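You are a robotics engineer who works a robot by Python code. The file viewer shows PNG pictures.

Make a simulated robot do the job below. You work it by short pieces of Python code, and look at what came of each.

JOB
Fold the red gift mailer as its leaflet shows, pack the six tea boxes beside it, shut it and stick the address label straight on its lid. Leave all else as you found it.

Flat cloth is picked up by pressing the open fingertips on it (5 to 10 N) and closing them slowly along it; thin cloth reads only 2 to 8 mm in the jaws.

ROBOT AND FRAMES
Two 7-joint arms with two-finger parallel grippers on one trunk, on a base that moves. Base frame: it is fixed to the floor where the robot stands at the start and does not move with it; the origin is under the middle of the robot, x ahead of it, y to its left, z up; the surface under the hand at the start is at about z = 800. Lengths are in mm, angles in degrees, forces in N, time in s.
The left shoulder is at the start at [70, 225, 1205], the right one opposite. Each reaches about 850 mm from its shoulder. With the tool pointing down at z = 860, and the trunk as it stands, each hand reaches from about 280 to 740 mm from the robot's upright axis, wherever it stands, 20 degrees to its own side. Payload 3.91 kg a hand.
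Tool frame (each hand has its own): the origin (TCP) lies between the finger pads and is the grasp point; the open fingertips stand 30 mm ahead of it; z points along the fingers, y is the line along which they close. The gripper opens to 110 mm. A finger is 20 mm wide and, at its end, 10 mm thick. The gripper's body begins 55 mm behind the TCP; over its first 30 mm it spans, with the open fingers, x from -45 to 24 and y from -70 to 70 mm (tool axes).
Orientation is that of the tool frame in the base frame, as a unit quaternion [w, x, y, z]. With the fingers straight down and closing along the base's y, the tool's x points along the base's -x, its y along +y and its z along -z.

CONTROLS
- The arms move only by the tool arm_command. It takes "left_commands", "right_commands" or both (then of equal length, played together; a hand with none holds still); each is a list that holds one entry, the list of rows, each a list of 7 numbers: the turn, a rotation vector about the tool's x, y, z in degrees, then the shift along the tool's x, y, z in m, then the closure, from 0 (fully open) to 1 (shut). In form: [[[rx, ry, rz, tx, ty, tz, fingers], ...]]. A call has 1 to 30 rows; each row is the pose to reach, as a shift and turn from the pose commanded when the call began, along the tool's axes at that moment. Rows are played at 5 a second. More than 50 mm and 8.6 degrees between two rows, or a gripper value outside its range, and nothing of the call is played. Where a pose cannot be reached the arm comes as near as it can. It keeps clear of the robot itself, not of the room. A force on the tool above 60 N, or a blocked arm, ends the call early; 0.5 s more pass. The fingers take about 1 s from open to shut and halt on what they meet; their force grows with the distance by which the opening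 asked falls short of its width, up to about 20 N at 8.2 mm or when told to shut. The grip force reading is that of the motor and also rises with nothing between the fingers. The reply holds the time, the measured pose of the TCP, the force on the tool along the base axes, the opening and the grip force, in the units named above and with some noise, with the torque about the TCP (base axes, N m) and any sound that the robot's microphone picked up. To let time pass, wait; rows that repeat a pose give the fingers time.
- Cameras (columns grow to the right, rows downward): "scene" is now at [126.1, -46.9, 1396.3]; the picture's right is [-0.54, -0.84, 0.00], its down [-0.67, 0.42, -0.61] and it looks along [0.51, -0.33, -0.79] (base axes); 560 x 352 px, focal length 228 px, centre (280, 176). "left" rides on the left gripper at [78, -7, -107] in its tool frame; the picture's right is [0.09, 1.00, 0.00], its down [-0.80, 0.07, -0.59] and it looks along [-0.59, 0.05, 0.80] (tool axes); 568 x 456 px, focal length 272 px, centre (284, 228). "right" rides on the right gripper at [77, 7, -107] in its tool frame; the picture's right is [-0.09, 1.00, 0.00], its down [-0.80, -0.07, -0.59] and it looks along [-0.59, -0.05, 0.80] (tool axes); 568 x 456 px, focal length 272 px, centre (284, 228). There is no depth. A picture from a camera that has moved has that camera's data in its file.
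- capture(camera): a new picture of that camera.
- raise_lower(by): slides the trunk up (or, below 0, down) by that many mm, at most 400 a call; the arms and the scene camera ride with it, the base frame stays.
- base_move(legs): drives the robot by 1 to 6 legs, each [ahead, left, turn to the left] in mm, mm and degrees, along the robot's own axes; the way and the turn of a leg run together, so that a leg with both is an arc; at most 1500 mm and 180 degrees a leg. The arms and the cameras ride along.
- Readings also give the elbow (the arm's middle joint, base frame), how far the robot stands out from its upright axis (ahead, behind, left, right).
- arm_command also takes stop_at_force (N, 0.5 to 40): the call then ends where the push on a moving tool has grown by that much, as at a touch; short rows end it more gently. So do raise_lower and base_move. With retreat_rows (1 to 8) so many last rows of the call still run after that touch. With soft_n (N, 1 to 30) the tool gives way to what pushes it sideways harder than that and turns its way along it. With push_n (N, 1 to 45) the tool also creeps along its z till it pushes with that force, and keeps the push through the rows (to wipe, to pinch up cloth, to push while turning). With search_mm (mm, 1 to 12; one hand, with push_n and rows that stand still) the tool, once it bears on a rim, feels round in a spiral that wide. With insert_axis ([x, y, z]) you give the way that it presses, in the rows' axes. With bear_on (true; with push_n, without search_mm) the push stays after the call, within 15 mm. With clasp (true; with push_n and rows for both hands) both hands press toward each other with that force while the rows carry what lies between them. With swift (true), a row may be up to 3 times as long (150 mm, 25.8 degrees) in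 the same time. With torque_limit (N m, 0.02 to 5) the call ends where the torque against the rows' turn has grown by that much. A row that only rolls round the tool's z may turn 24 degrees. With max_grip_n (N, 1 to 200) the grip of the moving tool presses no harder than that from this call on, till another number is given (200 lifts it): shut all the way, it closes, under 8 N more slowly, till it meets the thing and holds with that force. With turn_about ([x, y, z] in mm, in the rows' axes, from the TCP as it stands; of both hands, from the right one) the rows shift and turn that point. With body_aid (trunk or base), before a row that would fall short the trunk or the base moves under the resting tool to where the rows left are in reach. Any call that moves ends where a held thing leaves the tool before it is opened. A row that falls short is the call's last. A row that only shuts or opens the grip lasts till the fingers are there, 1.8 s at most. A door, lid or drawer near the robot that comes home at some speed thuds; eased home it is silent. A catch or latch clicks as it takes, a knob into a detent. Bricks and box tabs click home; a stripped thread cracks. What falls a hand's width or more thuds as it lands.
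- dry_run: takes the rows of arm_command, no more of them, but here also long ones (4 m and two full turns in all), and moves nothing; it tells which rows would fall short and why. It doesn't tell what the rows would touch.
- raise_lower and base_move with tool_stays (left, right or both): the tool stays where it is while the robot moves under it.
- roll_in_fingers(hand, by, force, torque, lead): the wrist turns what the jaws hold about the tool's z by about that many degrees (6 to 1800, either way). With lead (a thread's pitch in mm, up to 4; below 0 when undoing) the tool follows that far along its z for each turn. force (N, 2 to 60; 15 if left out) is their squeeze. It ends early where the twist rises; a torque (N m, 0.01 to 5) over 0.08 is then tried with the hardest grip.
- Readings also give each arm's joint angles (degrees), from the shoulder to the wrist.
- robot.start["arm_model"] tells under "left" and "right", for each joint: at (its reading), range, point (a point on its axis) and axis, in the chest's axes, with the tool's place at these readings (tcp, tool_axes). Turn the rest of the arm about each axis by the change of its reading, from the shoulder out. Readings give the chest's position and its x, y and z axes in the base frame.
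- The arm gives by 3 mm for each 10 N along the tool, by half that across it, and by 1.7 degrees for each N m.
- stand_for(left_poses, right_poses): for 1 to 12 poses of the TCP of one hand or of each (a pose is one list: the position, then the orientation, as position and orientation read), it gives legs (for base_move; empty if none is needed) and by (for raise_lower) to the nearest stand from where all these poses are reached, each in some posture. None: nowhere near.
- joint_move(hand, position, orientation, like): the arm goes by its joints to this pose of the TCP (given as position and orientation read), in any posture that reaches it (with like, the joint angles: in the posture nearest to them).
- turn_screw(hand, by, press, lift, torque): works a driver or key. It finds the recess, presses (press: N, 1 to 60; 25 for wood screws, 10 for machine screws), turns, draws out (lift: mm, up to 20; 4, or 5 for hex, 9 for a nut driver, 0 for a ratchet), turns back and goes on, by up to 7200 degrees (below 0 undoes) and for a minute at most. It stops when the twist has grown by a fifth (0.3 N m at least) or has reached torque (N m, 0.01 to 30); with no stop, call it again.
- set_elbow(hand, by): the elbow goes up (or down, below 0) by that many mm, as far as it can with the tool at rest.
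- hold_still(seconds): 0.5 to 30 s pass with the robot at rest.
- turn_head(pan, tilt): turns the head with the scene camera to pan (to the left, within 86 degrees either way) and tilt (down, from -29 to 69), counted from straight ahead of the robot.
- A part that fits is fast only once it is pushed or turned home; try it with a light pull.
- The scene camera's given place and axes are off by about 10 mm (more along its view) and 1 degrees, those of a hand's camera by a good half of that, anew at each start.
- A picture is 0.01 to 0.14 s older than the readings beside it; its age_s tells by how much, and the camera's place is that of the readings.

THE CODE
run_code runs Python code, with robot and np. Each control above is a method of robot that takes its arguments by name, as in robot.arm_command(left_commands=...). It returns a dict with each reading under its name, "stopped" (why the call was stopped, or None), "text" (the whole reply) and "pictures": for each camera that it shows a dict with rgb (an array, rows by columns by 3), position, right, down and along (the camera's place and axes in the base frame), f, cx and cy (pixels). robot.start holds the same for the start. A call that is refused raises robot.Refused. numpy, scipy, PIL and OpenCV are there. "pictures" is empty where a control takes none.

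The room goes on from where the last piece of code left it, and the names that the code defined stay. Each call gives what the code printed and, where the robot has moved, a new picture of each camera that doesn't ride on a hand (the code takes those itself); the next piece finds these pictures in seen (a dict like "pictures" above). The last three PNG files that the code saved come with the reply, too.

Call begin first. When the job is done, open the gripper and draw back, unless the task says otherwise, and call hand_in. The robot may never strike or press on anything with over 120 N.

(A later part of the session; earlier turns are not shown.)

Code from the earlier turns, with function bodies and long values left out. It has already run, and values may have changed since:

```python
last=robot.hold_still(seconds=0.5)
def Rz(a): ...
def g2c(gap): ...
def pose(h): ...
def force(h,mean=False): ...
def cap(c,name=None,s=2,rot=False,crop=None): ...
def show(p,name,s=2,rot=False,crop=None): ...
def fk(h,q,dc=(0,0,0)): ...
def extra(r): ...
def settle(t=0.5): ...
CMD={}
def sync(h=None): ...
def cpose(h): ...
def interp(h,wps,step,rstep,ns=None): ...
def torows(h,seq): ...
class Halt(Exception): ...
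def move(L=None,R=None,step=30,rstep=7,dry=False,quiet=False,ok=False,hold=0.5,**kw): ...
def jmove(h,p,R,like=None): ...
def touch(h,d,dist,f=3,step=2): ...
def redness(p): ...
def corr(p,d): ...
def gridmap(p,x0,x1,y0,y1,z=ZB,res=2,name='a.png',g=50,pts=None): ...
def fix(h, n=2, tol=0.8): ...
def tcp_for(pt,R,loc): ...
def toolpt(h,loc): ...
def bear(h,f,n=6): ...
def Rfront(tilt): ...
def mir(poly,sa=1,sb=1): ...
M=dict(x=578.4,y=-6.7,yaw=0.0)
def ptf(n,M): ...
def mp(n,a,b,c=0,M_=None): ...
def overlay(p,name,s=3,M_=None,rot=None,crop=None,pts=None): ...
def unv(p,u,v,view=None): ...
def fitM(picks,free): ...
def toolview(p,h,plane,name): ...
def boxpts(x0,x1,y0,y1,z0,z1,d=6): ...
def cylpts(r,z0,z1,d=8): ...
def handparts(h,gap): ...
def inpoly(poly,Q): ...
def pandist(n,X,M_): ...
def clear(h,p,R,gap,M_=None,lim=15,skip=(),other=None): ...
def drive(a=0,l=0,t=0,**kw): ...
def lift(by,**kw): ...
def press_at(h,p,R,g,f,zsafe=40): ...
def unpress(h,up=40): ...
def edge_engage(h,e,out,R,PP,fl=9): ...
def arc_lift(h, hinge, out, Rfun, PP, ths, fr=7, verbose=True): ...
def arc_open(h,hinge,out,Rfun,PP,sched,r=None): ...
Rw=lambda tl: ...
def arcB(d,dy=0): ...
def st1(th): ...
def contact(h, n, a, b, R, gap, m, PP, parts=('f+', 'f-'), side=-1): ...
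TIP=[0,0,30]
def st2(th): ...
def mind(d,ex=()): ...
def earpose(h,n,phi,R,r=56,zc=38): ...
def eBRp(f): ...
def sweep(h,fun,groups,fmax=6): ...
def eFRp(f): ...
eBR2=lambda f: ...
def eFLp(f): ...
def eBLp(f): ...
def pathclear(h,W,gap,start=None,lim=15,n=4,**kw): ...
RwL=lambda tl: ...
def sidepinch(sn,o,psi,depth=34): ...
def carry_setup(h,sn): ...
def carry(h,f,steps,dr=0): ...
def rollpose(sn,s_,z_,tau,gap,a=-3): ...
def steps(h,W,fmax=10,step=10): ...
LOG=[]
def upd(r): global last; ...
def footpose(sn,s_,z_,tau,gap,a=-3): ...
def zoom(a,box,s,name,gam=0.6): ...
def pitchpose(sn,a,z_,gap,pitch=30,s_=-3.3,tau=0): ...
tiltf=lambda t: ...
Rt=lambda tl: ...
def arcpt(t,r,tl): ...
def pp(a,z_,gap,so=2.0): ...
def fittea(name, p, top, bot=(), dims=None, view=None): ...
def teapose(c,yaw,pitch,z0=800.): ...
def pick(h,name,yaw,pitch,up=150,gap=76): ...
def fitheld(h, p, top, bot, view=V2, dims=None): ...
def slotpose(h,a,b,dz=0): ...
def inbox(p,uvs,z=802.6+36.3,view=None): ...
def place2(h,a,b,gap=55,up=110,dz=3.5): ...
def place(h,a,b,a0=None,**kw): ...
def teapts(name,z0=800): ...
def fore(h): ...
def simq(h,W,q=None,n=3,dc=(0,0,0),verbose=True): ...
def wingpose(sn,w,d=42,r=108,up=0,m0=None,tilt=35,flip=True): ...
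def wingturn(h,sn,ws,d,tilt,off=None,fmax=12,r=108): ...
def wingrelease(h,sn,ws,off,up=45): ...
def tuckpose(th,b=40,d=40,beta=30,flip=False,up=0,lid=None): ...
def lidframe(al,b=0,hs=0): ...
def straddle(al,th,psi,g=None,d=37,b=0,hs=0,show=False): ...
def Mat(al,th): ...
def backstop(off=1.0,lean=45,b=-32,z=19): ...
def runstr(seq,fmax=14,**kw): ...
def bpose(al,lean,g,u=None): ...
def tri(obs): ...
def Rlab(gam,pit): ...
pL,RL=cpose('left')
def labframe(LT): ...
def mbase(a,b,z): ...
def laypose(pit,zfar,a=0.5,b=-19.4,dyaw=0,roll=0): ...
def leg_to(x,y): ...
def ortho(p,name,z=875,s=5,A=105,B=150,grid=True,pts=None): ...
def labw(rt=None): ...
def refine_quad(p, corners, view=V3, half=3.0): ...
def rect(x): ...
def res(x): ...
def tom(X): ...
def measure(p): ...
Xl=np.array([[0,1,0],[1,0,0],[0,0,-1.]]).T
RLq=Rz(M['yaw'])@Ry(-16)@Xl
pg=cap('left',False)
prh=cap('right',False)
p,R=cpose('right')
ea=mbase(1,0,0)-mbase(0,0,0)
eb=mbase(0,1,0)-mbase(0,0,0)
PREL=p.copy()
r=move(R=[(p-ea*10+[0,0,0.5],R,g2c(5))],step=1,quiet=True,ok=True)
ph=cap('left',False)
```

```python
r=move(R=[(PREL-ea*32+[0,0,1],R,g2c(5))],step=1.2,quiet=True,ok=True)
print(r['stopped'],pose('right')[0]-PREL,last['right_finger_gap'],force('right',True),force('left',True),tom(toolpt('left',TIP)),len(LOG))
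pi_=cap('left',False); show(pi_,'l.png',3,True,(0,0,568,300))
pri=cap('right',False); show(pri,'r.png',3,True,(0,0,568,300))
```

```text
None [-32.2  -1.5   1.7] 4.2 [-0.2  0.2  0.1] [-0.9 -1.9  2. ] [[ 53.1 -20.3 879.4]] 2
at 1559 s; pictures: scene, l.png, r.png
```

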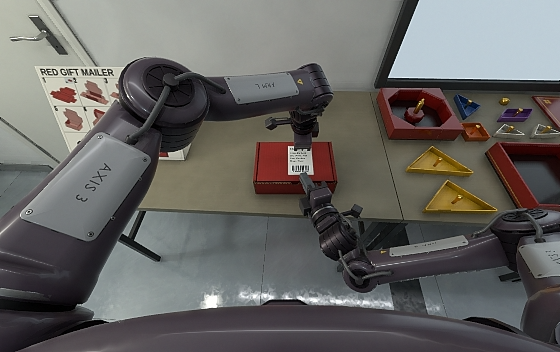

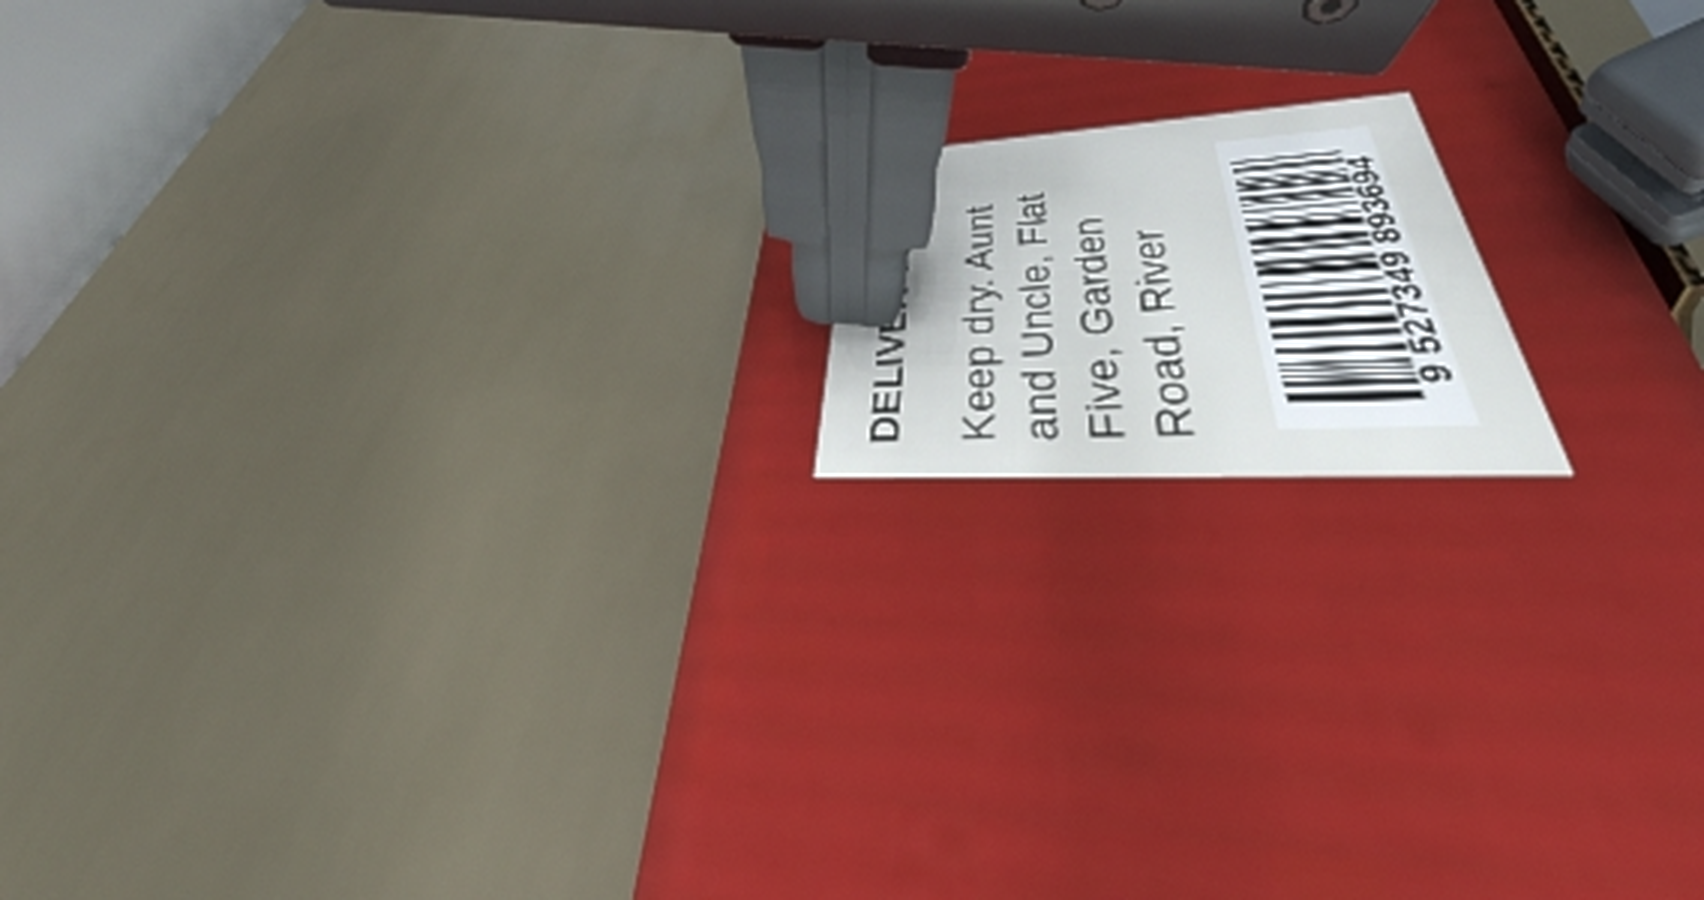

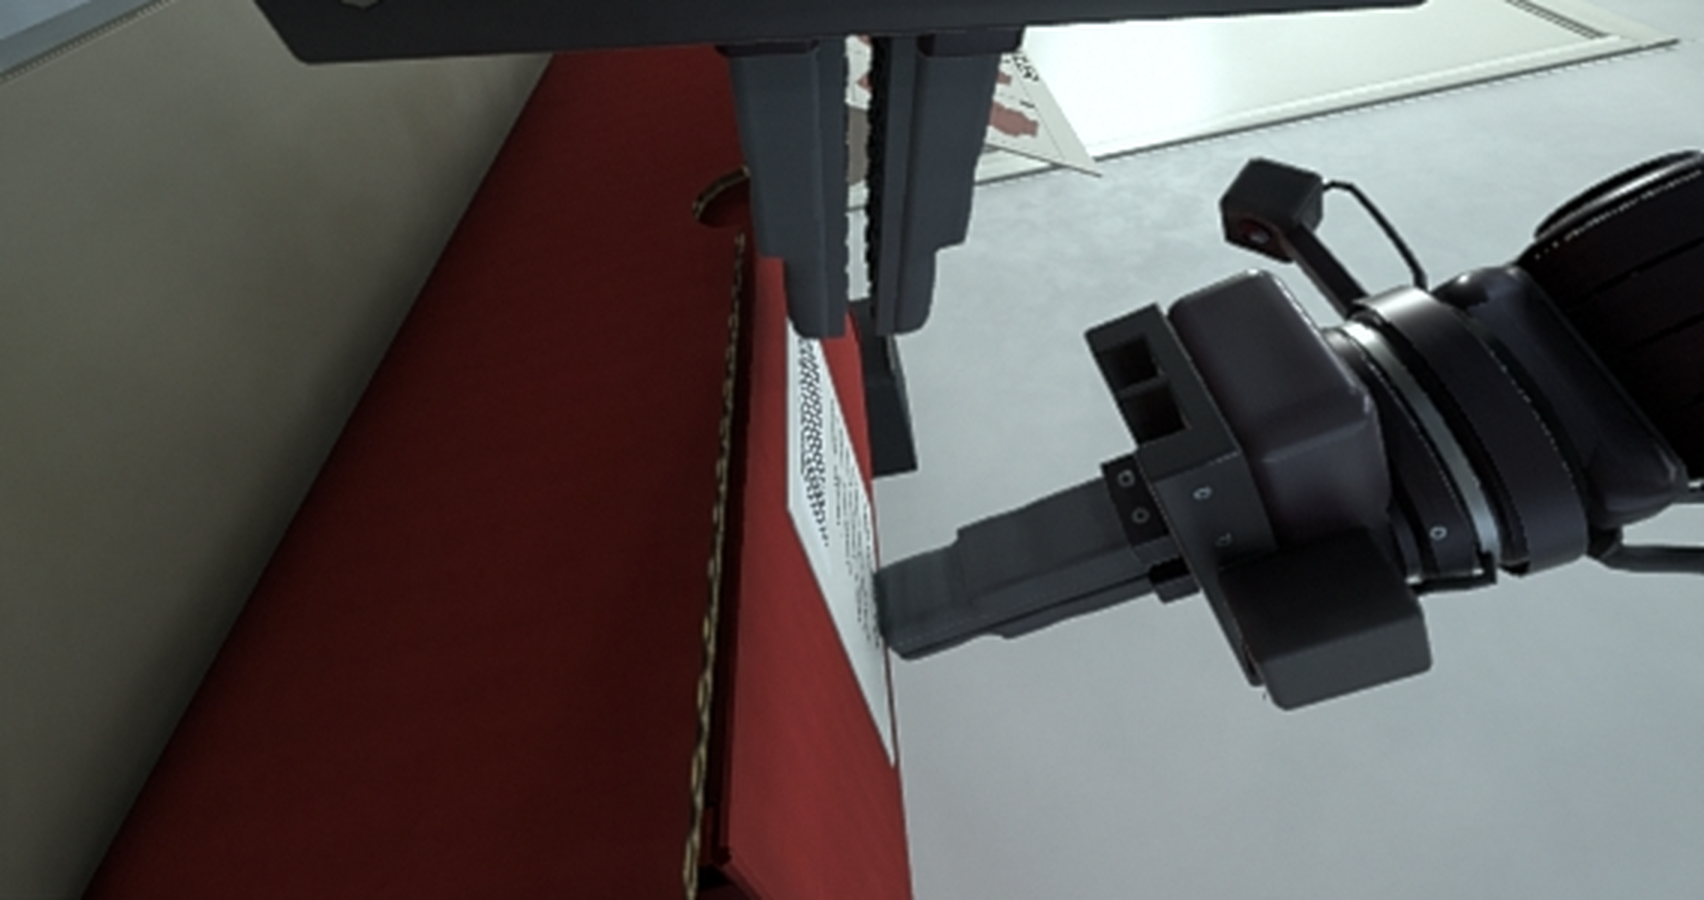

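```python
unpress('left',40)
W=[(PREL+[-50,-60,30],R,g2c(5))]; simq('right',W)
move(R=W,quiet=True)
PVIEW=(np.array([465,-10,1010.]),RL,0.0)
W=[(cpose('left')[0]+[-10,20,50],RLq,1.0),PVIEW]; print(pathclear('left',W,110,other=('right',*pose('right'),5))); simq('left',W)
move(L=W,quiet=True)
pj=cap('left',False); o=ortho(pj,'o.png')
```

```text
unpress [496.3 -62.7 928.6] [ 0.1  0.3 -0.2]
[  50   54 -119  120   69  -29  -47] err 0.0 margin 15 j 5 elbow [ 117 -485 1109]
  off target right [ 1.4 -1.4  2.3] 0.3 F [-0.1 -0.3  0. ]
{}
[ 106   -5 -117   59  -66   14   67] err 0.0 margin 18 j 2 elbow [ 224  158 1311]
[ 104   -6 -113   48  -81   27   89] err 0.0 margin 3 j 5 elbow [ 227  157 1299]
at 1566 s; pictures: scene, o.png
```

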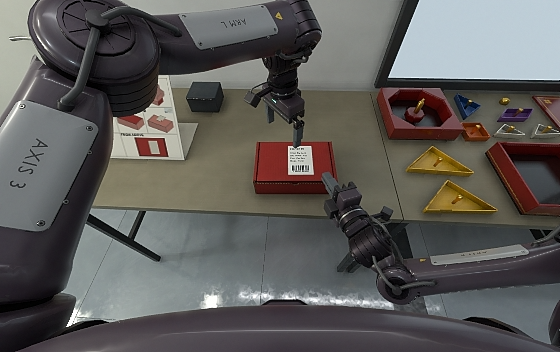

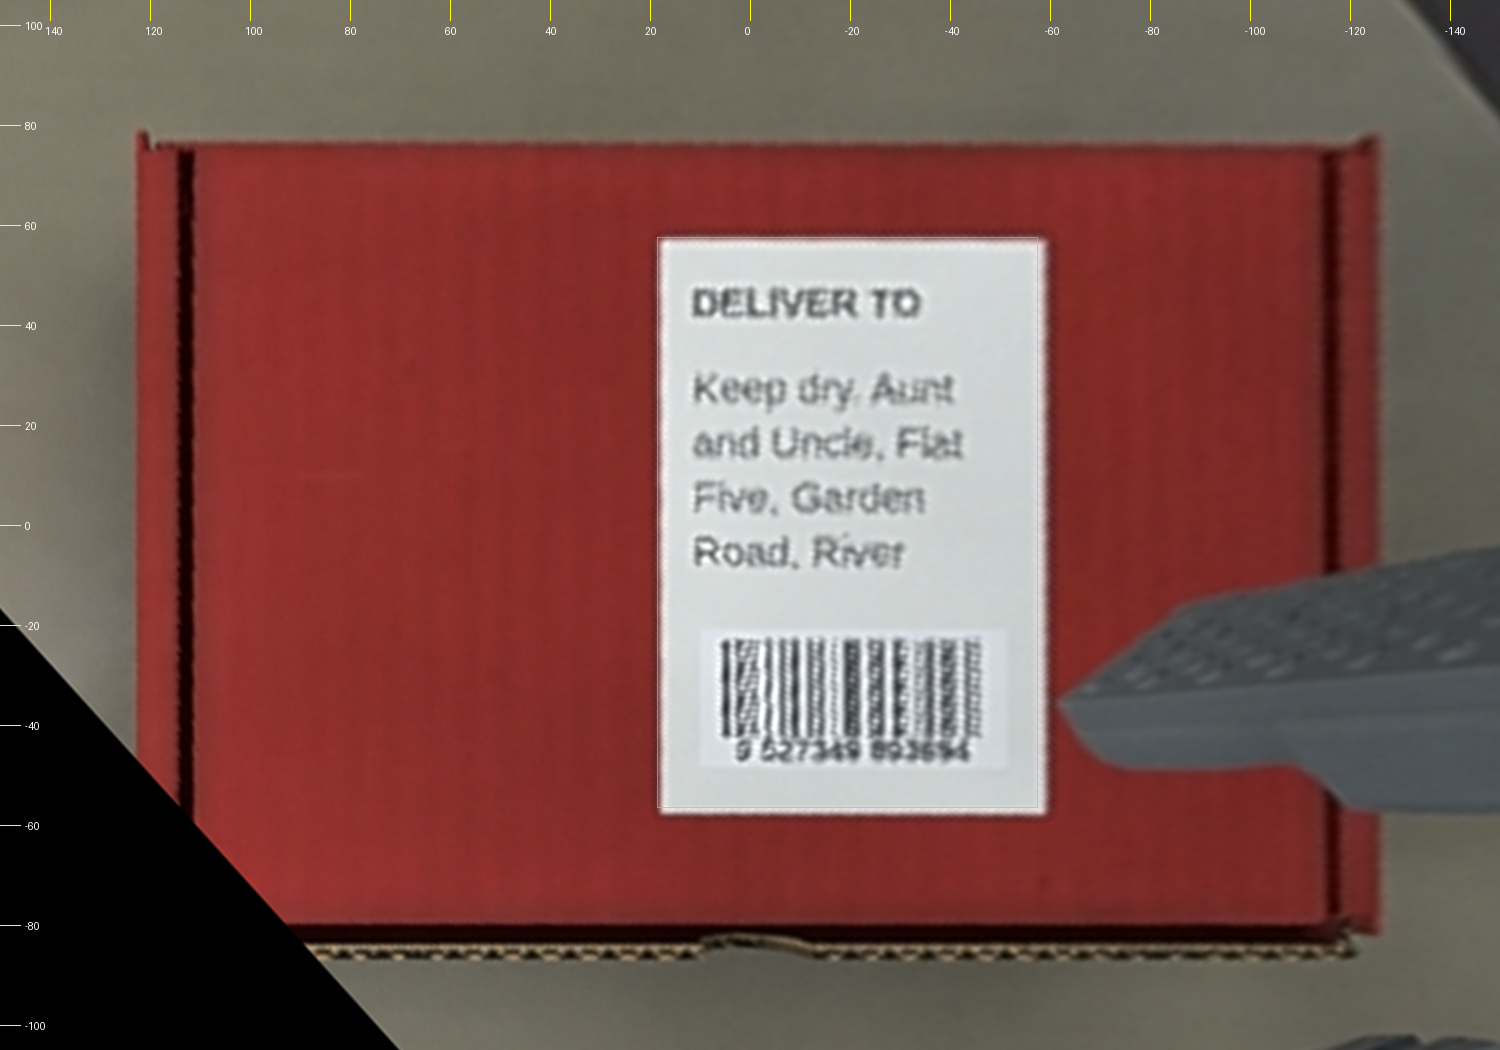

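```python
p,R=cpose('right')
W=[(p+[10,-100,40],R,g2c(30))]; simq('right',W); move(R=W,quiet=True)
p,R=cpose('left'); RV=Rz(M['yaw'])@Xl
W=[(np.array([385,-10,990.]),RV,1.0)]; simq('left',W); move(L=W,quiet=True)
drive(*leg_to(-35,-60))
print(pose('left')[0],pose('right')[0],last['left_joint angles'])
pts=[(a,b) for a in (45,-45) for b in (8,-47)]
for a,b in pts:
    pt=tcp_for(mbase(a,b,872),RV,TIP); simq('left',[(pt,RV)]); print(clear('left',pt+[0,0,20],RV,0,other=('right',*pose('right'),30)))
```

```text
[  59   79 -120  128   53  -18  -34] err 0.0 margin 16 j 4 elbow [  39 -548 1189]
[ 113    4 -120   82  -66   27   77] err 0.0 margin 18 j 5 elbow [ 213  210 1344]
  off target left [ 0.5  2.  -0.4] 0.4 F [ 0.3 -0.  -0.2]
 None
robot [-33.2 -58.9   0. ] 3.700000000000003
[470.4 -26.4 990.7] [ 436.4 -253.9  968.6] [112.9, 5.2, -118.9, 83.4, -66.3, 25.5, 76.5]
[ 101   -2 -125   69  -60   23   73] err 0.0 margin 21 j 2 elbow [ 319  161 1286]
{'f+:lid': 14.4, 'f-:lid': 14.4}
[  99  -12 -126   58  -61   27   74] err 0.0 margin 11 j 2 elbow [ 315  109 1274]
{'f+:lid': 14.4, 'f-:lid': 14.4}
[ 104    5 -121   92  -60   12   86] err 0.0 margin 24 j 5 elbow [ 315  199 1299]
{'f+:lid': 14.4, 'f-:lid': 14.4}
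[ 102   -4 -119   84  -61   15   88] err 0.0 margin 19 j 2 elbow [ 318  149 1291]
{'f+:lid': 14.4, 'f-:lid': 14.4}
at 1572 s; pictures: scene
```

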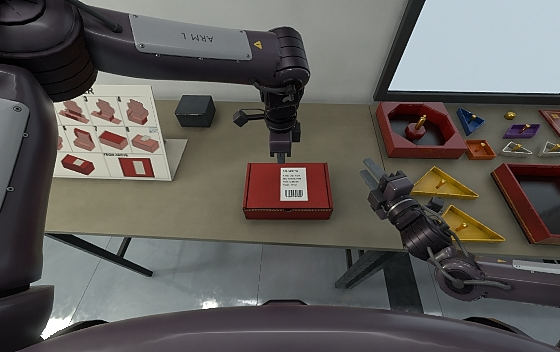

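```python
def tipz(): return tom(toolpt('left',TIP))[0]
pt=tcp_for(mbase(0,-20,875),RV,TIP)
move(L=[(pt+[0,0,30],RV,1.0),(pt+[0,0,6],RV,1.0)],step=10,quiet=True); fix('left',1,1.2)
for f in (2,3,3):
    p,R=cpose('left')
    r=move(L=[(p+[0,0,-9 if f==2 else -5],RV,1.0)],step=0.8,stop_at_force=f,quiet=True)
    print(tipz(),force('left',True))
    if force('left',True)[2]>7 or tipz()[2]<866: break
pk=cap('right',False); show(pk,'r.png',3,True,(0,0,568,300))
pk2=cap('left',False); show(pk2,'l.png',3,True,(0,0,568,300)); print(LOG)
```

```text
STOP: stopped in row 10 (left hand): the force on the tool changed by as much as was asked; the commanded pose now lies on the row's line, as far along as the tool got
[ -0.9 -19.6 874.4] [ 0.3 -0.7  0.7]
  STOP: stopped in row 5 (left hand): the force on the tool changed by as much as was asked; the commanded pose now lies on the row's line, as far along as the tool got
[  0.  -21.1 875.2] [-0.3  0.4  1.1]
  STOP: stopped in row 3 (left hand): the force on the tool changed by as much as was asked; the commanded pose now lies on the row's line, as far along as the tool got
[ -0.1 -21.2 875.3] [-0.2  0.6  1.1]
['heard: click, click', 'heard: click, click']
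at 1583 s; pictures: scene, r.png, l.png
```

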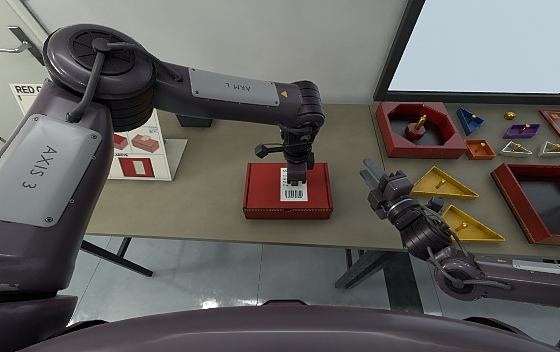

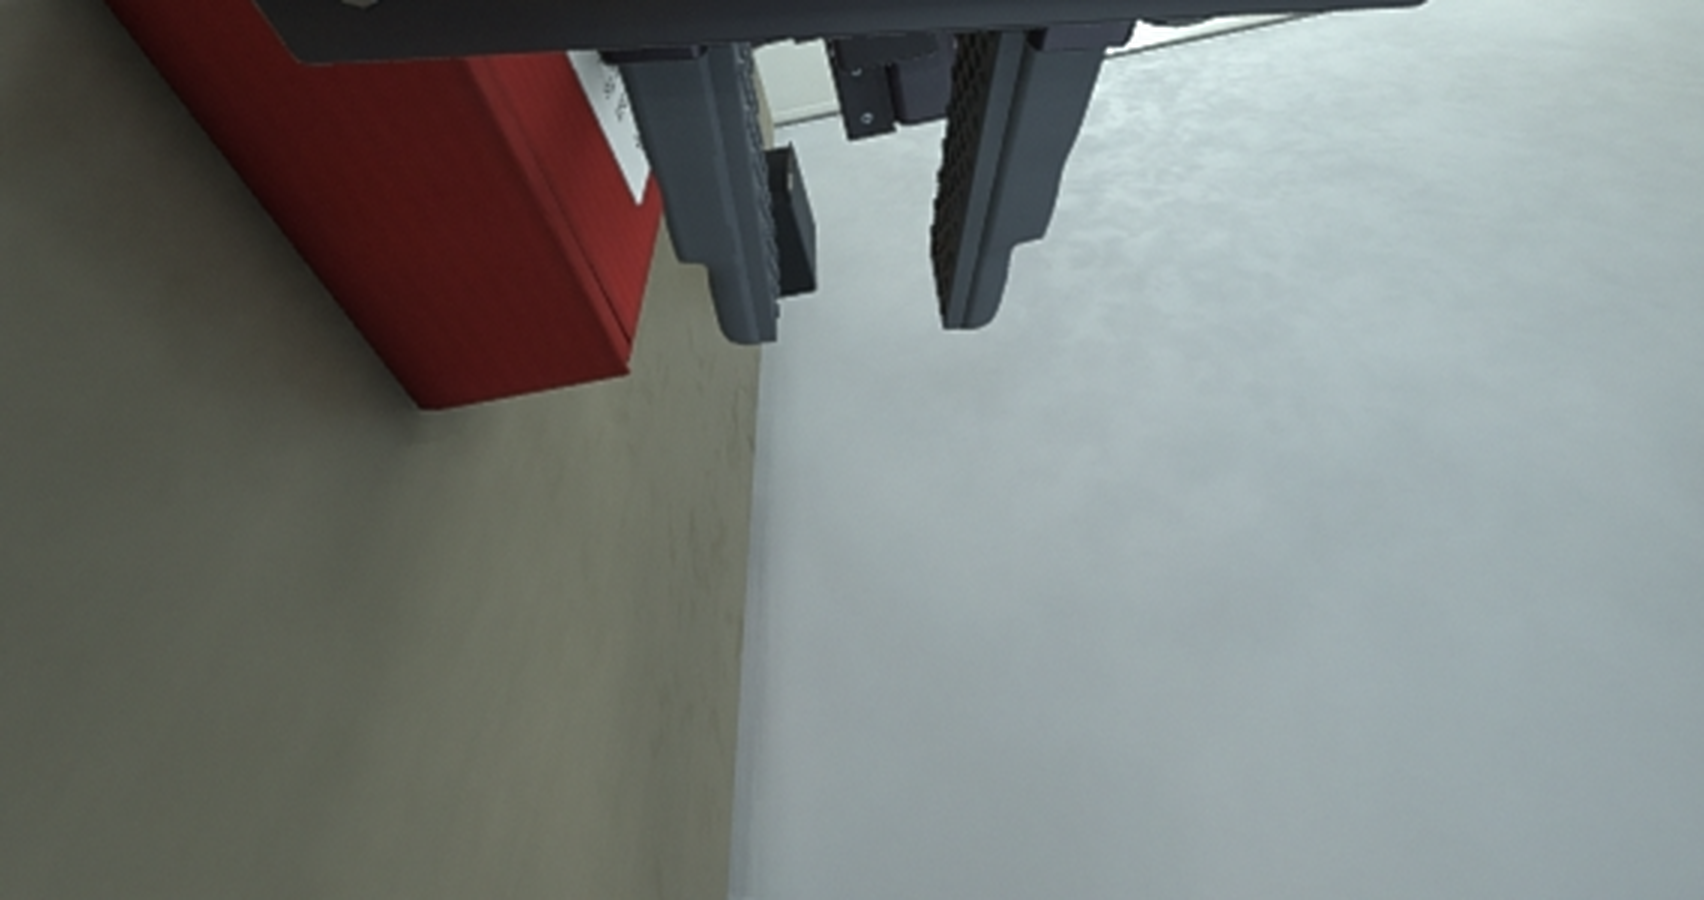

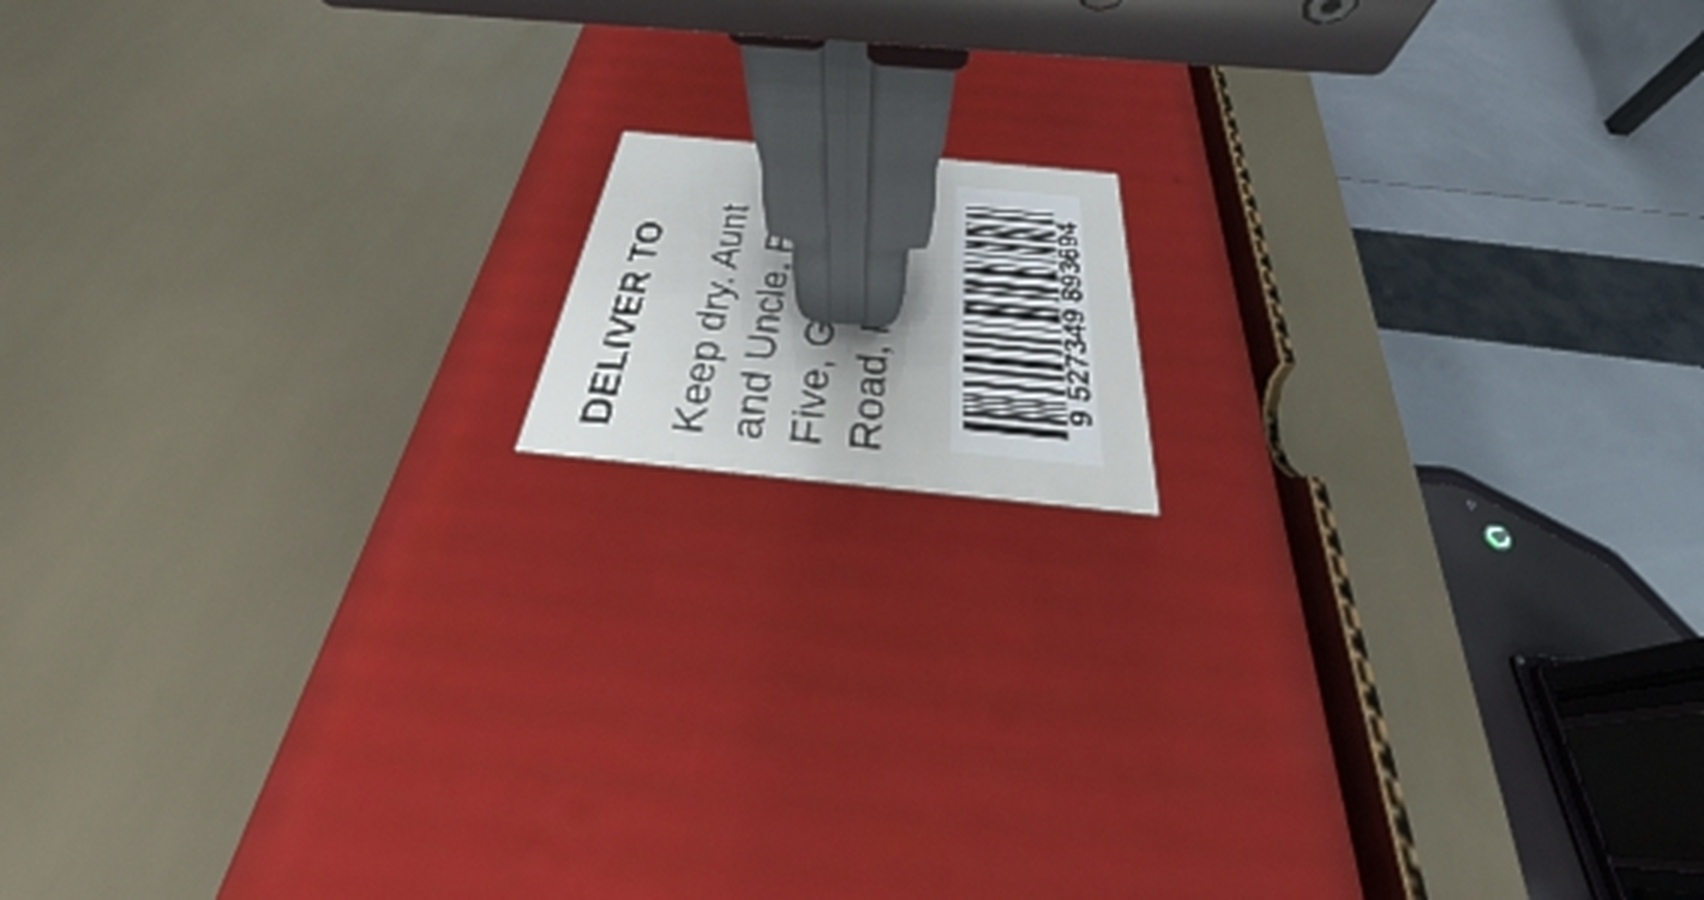

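```python
for f in (5,10):
    p,R=cpose('left'); r=move(L=[(p,R,1.0)]*8,push_n=f,bear_on=True,quiet=True)
    print(f,tipz(),force('left',True),extra(r))
    if tipz()[2]<868: break
pk2=cap('left',False); show(pk2,'l.png',3,True,(0,0,568,300)); print(LOG)
unpress('left',15)
```

```text
5 [ -0.2 -21.9 875.2] [-0.8  0.4  4.7] 
10 [ -0.2 -21.9 875.1] [-2.   1.2  9.3] 
['heard: click, click', 'heard: click, click']
unpress [458.8 -64.4 923.5] [ 0.1 -0.4  0.1]
at 1590 s; pictures: scene, l.png
```

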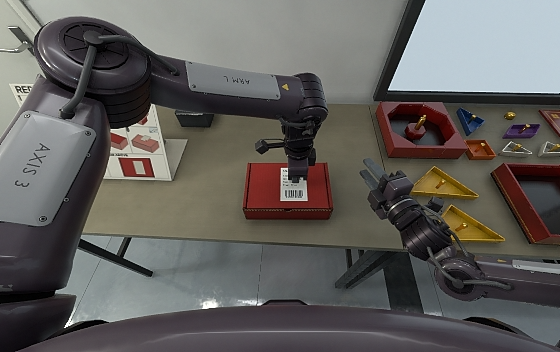

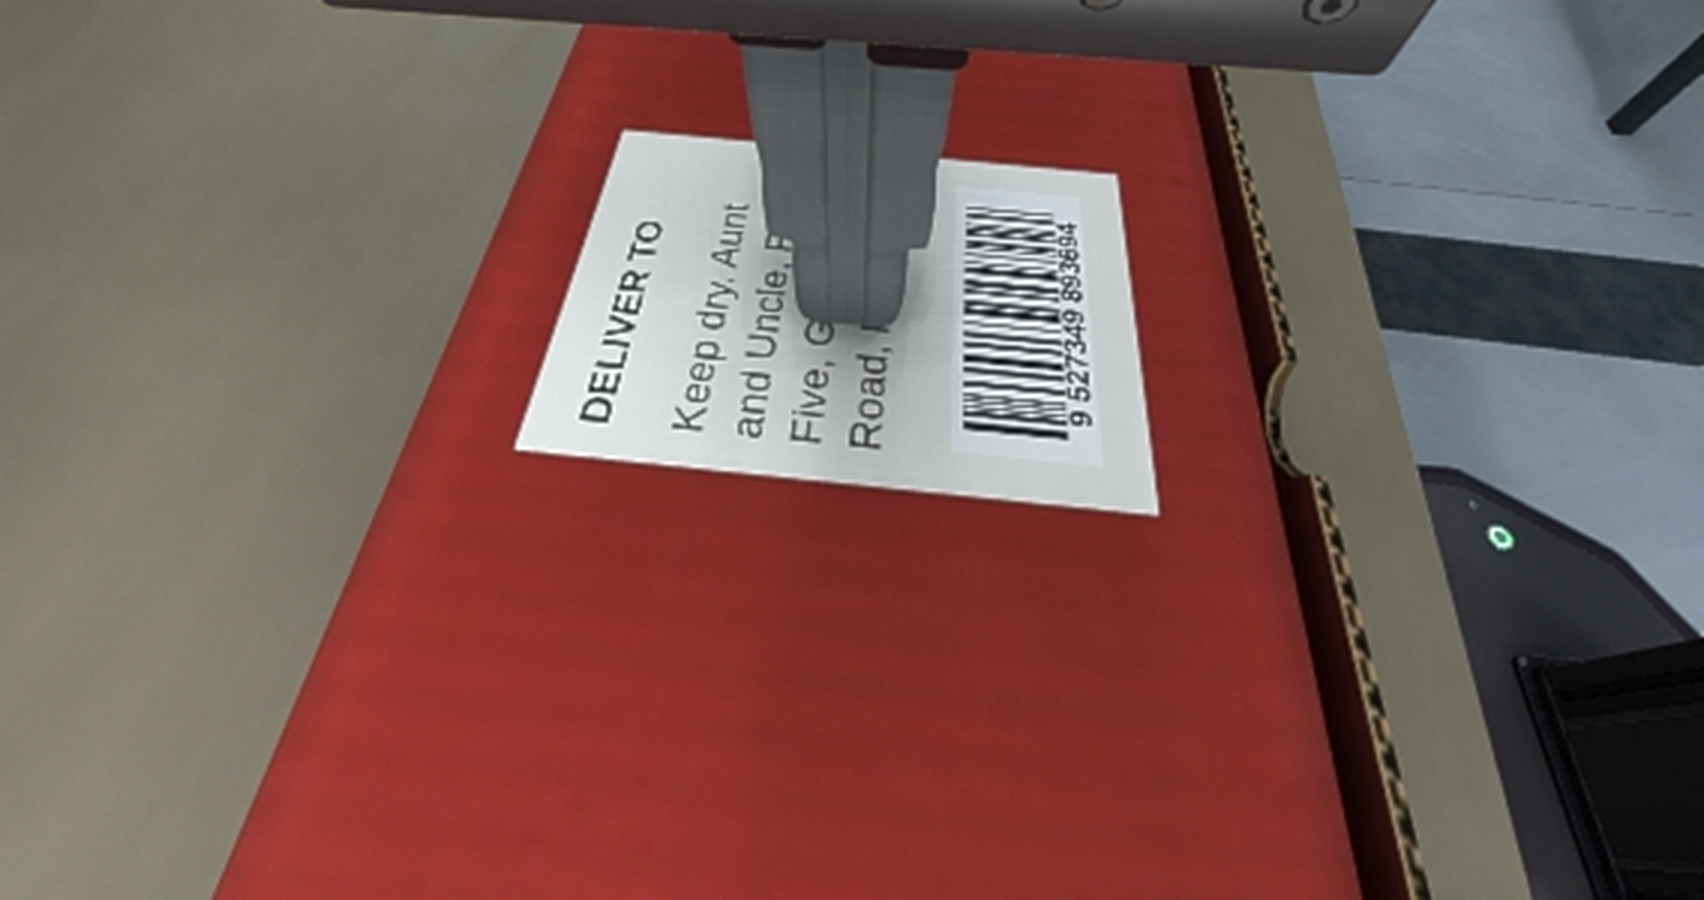

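```python
def dab(a,b,f=8):
    pt=tcp_for(mbase(a,b,875),RV,TIP)
    move(L=[(pt+[0,0,9],RV,1.0),(pt+[0,0,3],RV,1.0)],step=8,quiet=True,hold=0)
    p,R=cpose('left'); r=move(L=[(p,R,1.0)]*8,push_n=f,quiet=True,hold=0)
    z=tipz(); F=force('left',True) if 'left_mean force' in last and last['left_mean force'] is not None else force('left')
    print((a,b),z,F,extra(r))
    p,R=pose('left'); CMD['left']=(p,R)
    upd(robot.arm_command(left_commands=[[[0,0,0,0,0,-k*0.005,1.0] for k in (1,2,3)]])); settle(); sync('left')
    return z[2]
for a,b in [(23,-11),(23,-29),(0,-29),(0,-11)]:
    if dab(a,b)<869: break
print(tipz())
```

```text
(23, -11) [ 21.9 -13.2 875.7] [-1.5  0.8  6.8] 
(23, -29) [ 22.3 -29.7 875.6] [0.2 0.3 5.7] 
(0, -29) [ -0.9 -30.3 874.5] [-1.2  1.1  6.2] 
(0, -11) [ -0.7 -11.6 874.9] [-0.9  1.1  6.3] 
[  0.5 -10.9 885.5]
at 1608 s; pictures: scene
```

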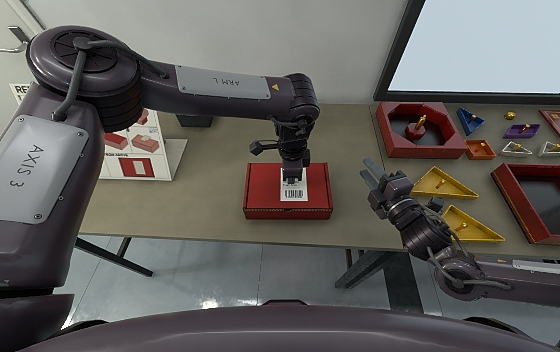

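```python
for a,b in [(-22,-11),(-22,-29),(-22,-47),(1,-47),(24,-47),(48,-47),(48,-29),(48,-10),(48,9),(24,9),(1,9),(-22,9),(-45,9),(-45,-10),(-45,-29),(-45,-47)]:
    if dab(a,b,9)<868: break
print(tipz(),LOG,last['left_joint angles'])
```

```text
(-22, -11) [-22.8 -10.1 872.8] [-0.7  0.8  7. ] 
(-22, -29) [-21.5 -29.8 874.5] [-0.8  0.8  7.1] 
(-22, -47) [-20.5 -47.7 873.6] [-1.5  0.8  7.3] 
(1, -47) [  0.7 -45.9 874.1] [-1.2  0.5  7. ] 
(24, -47) [ 24.7 -49.2 874.3] [-0.9  1.1  7.9] 
(48, -47) [ 48.9 -43.9 875.7] [-1.6  0.6  7. ] 
(48, -29) [ 48.2 -28.8 875.1] [-0.4  0.8  8.2] 
(48, -10) [ 47.6  -9.2 876.2] [-1.6  0.8  7.2] 
(48, 9) [ 46.9   9.9 875.4] [-0.5  0.9  6.8] 
(24, 9) [ 24.1   7.8 874.9] [-1.   0.6  7.4] 
(1, 9) [  2.7  10.6 874.7] [-1.3  0.9  7.9] 
(-22, 9) [-21.8   8.8 873. ] [-1.5  1.   7.9] 
(-45, 9) [-43.    9.7 872.4] [-1.3  0.7  6.7] 
(-45, -10) [-45.5 -11.5 871.4] [-1.1  0.5  6.4] 
(-45, -29) [-45.1 -30.4 873.4] [-0.7  1.   7.3] 
(-45, -47) [-44.6 -48.1 873. ] [-0.6  0.4  6.9] 
[-44.1 -48.2 883.8] ['heard: click, click', 'heard: click, click'] [97.3, -0.6, -109.5, 83.2, -71.1, 9.3, 83.4]
at 1680 s; pictures: scene
```

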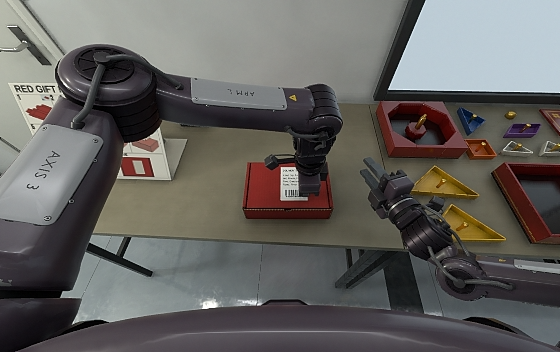

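```python
pt=tcp_for(mbase(15,-20,875),RV,TIP)
move(L=[(pt+[0,0,12],RV,1.0),(pt+[0,0,3],RV,1.0)],step=8,quiet=True,hold=0)
p,R=cpose('left'); r=move(L=[(p,R,1.0)]*8,push_n=3,bear_on=True,quiet=True)
print(tipz(),force('left',True))
t0=cap('left',False); o0=ortho(t0,'o0.png',grid=False,s=4)
p,R=cpose('left'); r=move(L=[(p-eb*4,R,1.0)]+[(p-eb*4,R,1.0)]*3,step=0.5,push_n=3,bear_on=True,quiet=True)
print(tipz(),force('left',True))
t1=cap('left',False); o1=ortho(t1,'o1.png',grid=False,s=4)
unpress('left',20)
```

```text
[ 14.9 -20.  874.3] [-1.   0.1  4.2]
[ 14.4 -21.  874.8] [-0.2  2.   3. ]
unpress [471.8 -68.8 927.8] [-0.1 -0.   0.2]
at 1691 s; pictures: scene, o0.png, o1.png
```

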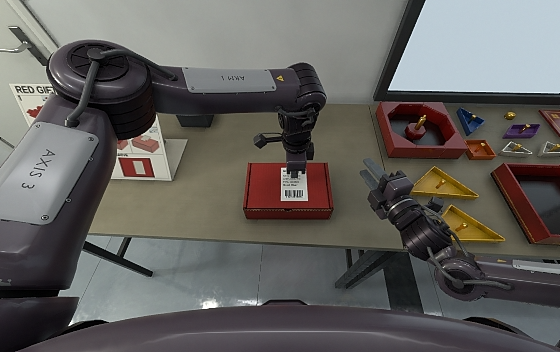

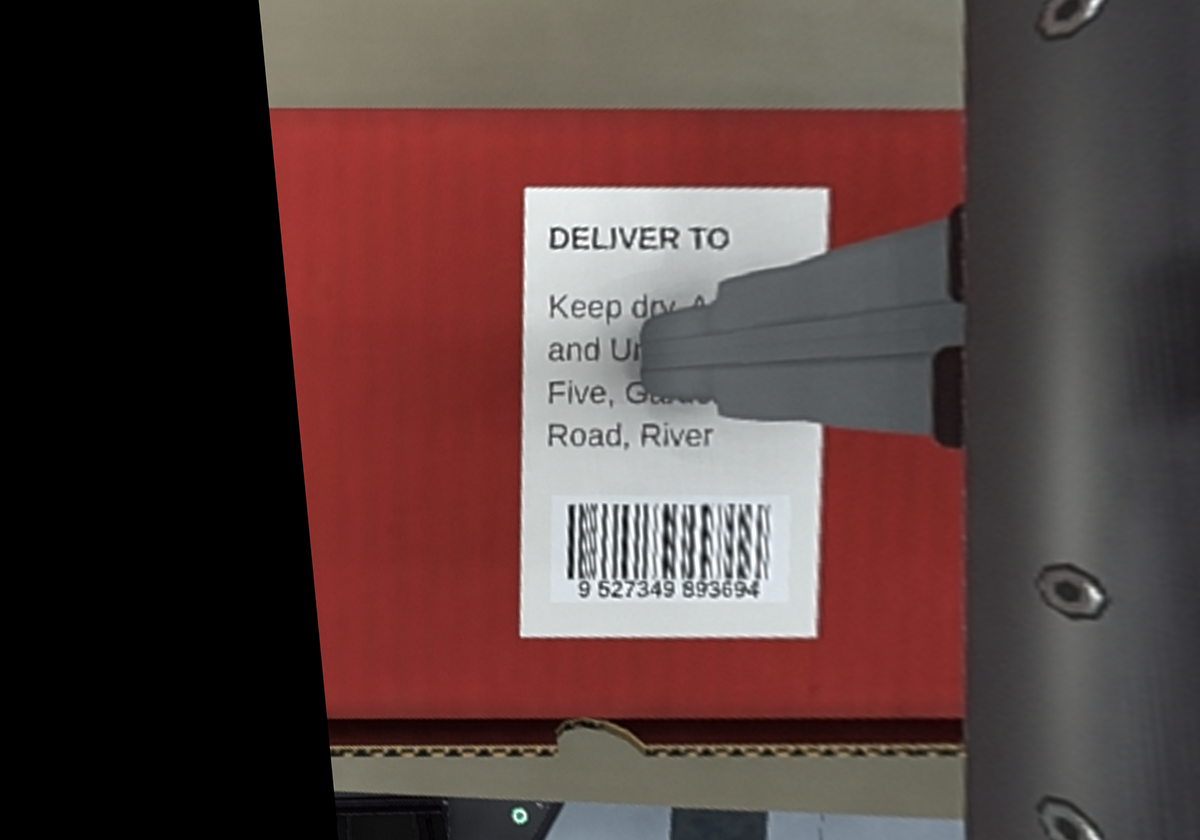

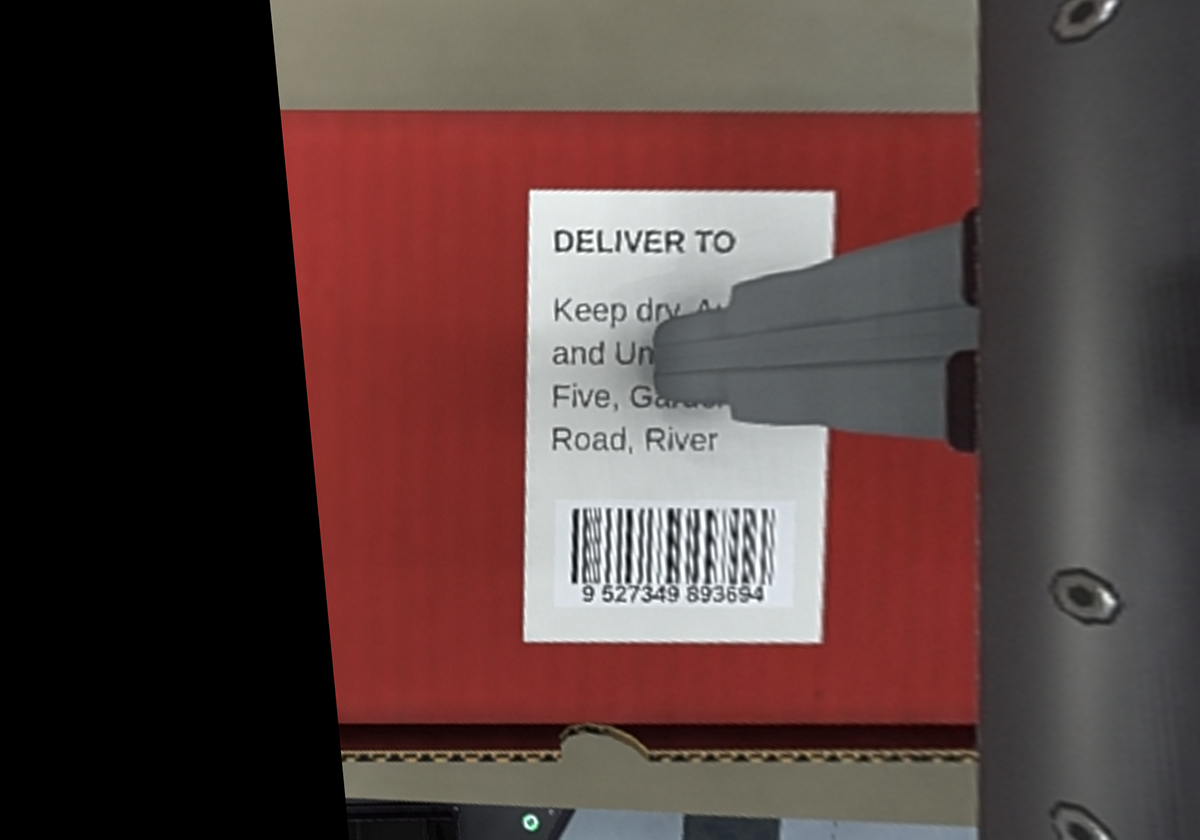

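```python
W=[(cpose('left')[0]+[-10,20,60],RV,1.0),(np.array([445,5,1010.]),RL,0.0)]; print(pathclear('left',W,110,other=('right',*pose('right'),30))); simq('left',W)
move(L=W,quiet=True)
pz=cap('left',False); o=ortho(pz,'o.png'); show(pz,'l.png',3,True,(0,0,568,300))
pr_,Rr_=cpose('right')
Rs=Rlab(25,14)
W=[(np.array([370,-215,930.]),Rs,g2c(90))]; print(pathclear('right',W,90)); simq('right',W)
```

```text
{}
[ 105    5 -109   80  -75   18   74] err 0.0 margin 9 j 5 elbow [ 312  195 1311]
[ 107   16 -105   91  -79   16  110] err 0.0 margin 5 j 5 elbow [ 299  251 1318]
  off target left [1.6 2.4 0.2] 0.3 F [-0.1 -0.2 -0.2]
{}
[  50   72 -124  130   62  -16  -48] err 0.0 margin 14 j 4 elbow [ 141 -557 1160]
at 1694 s; pictures: scene, o.png, l.png
```

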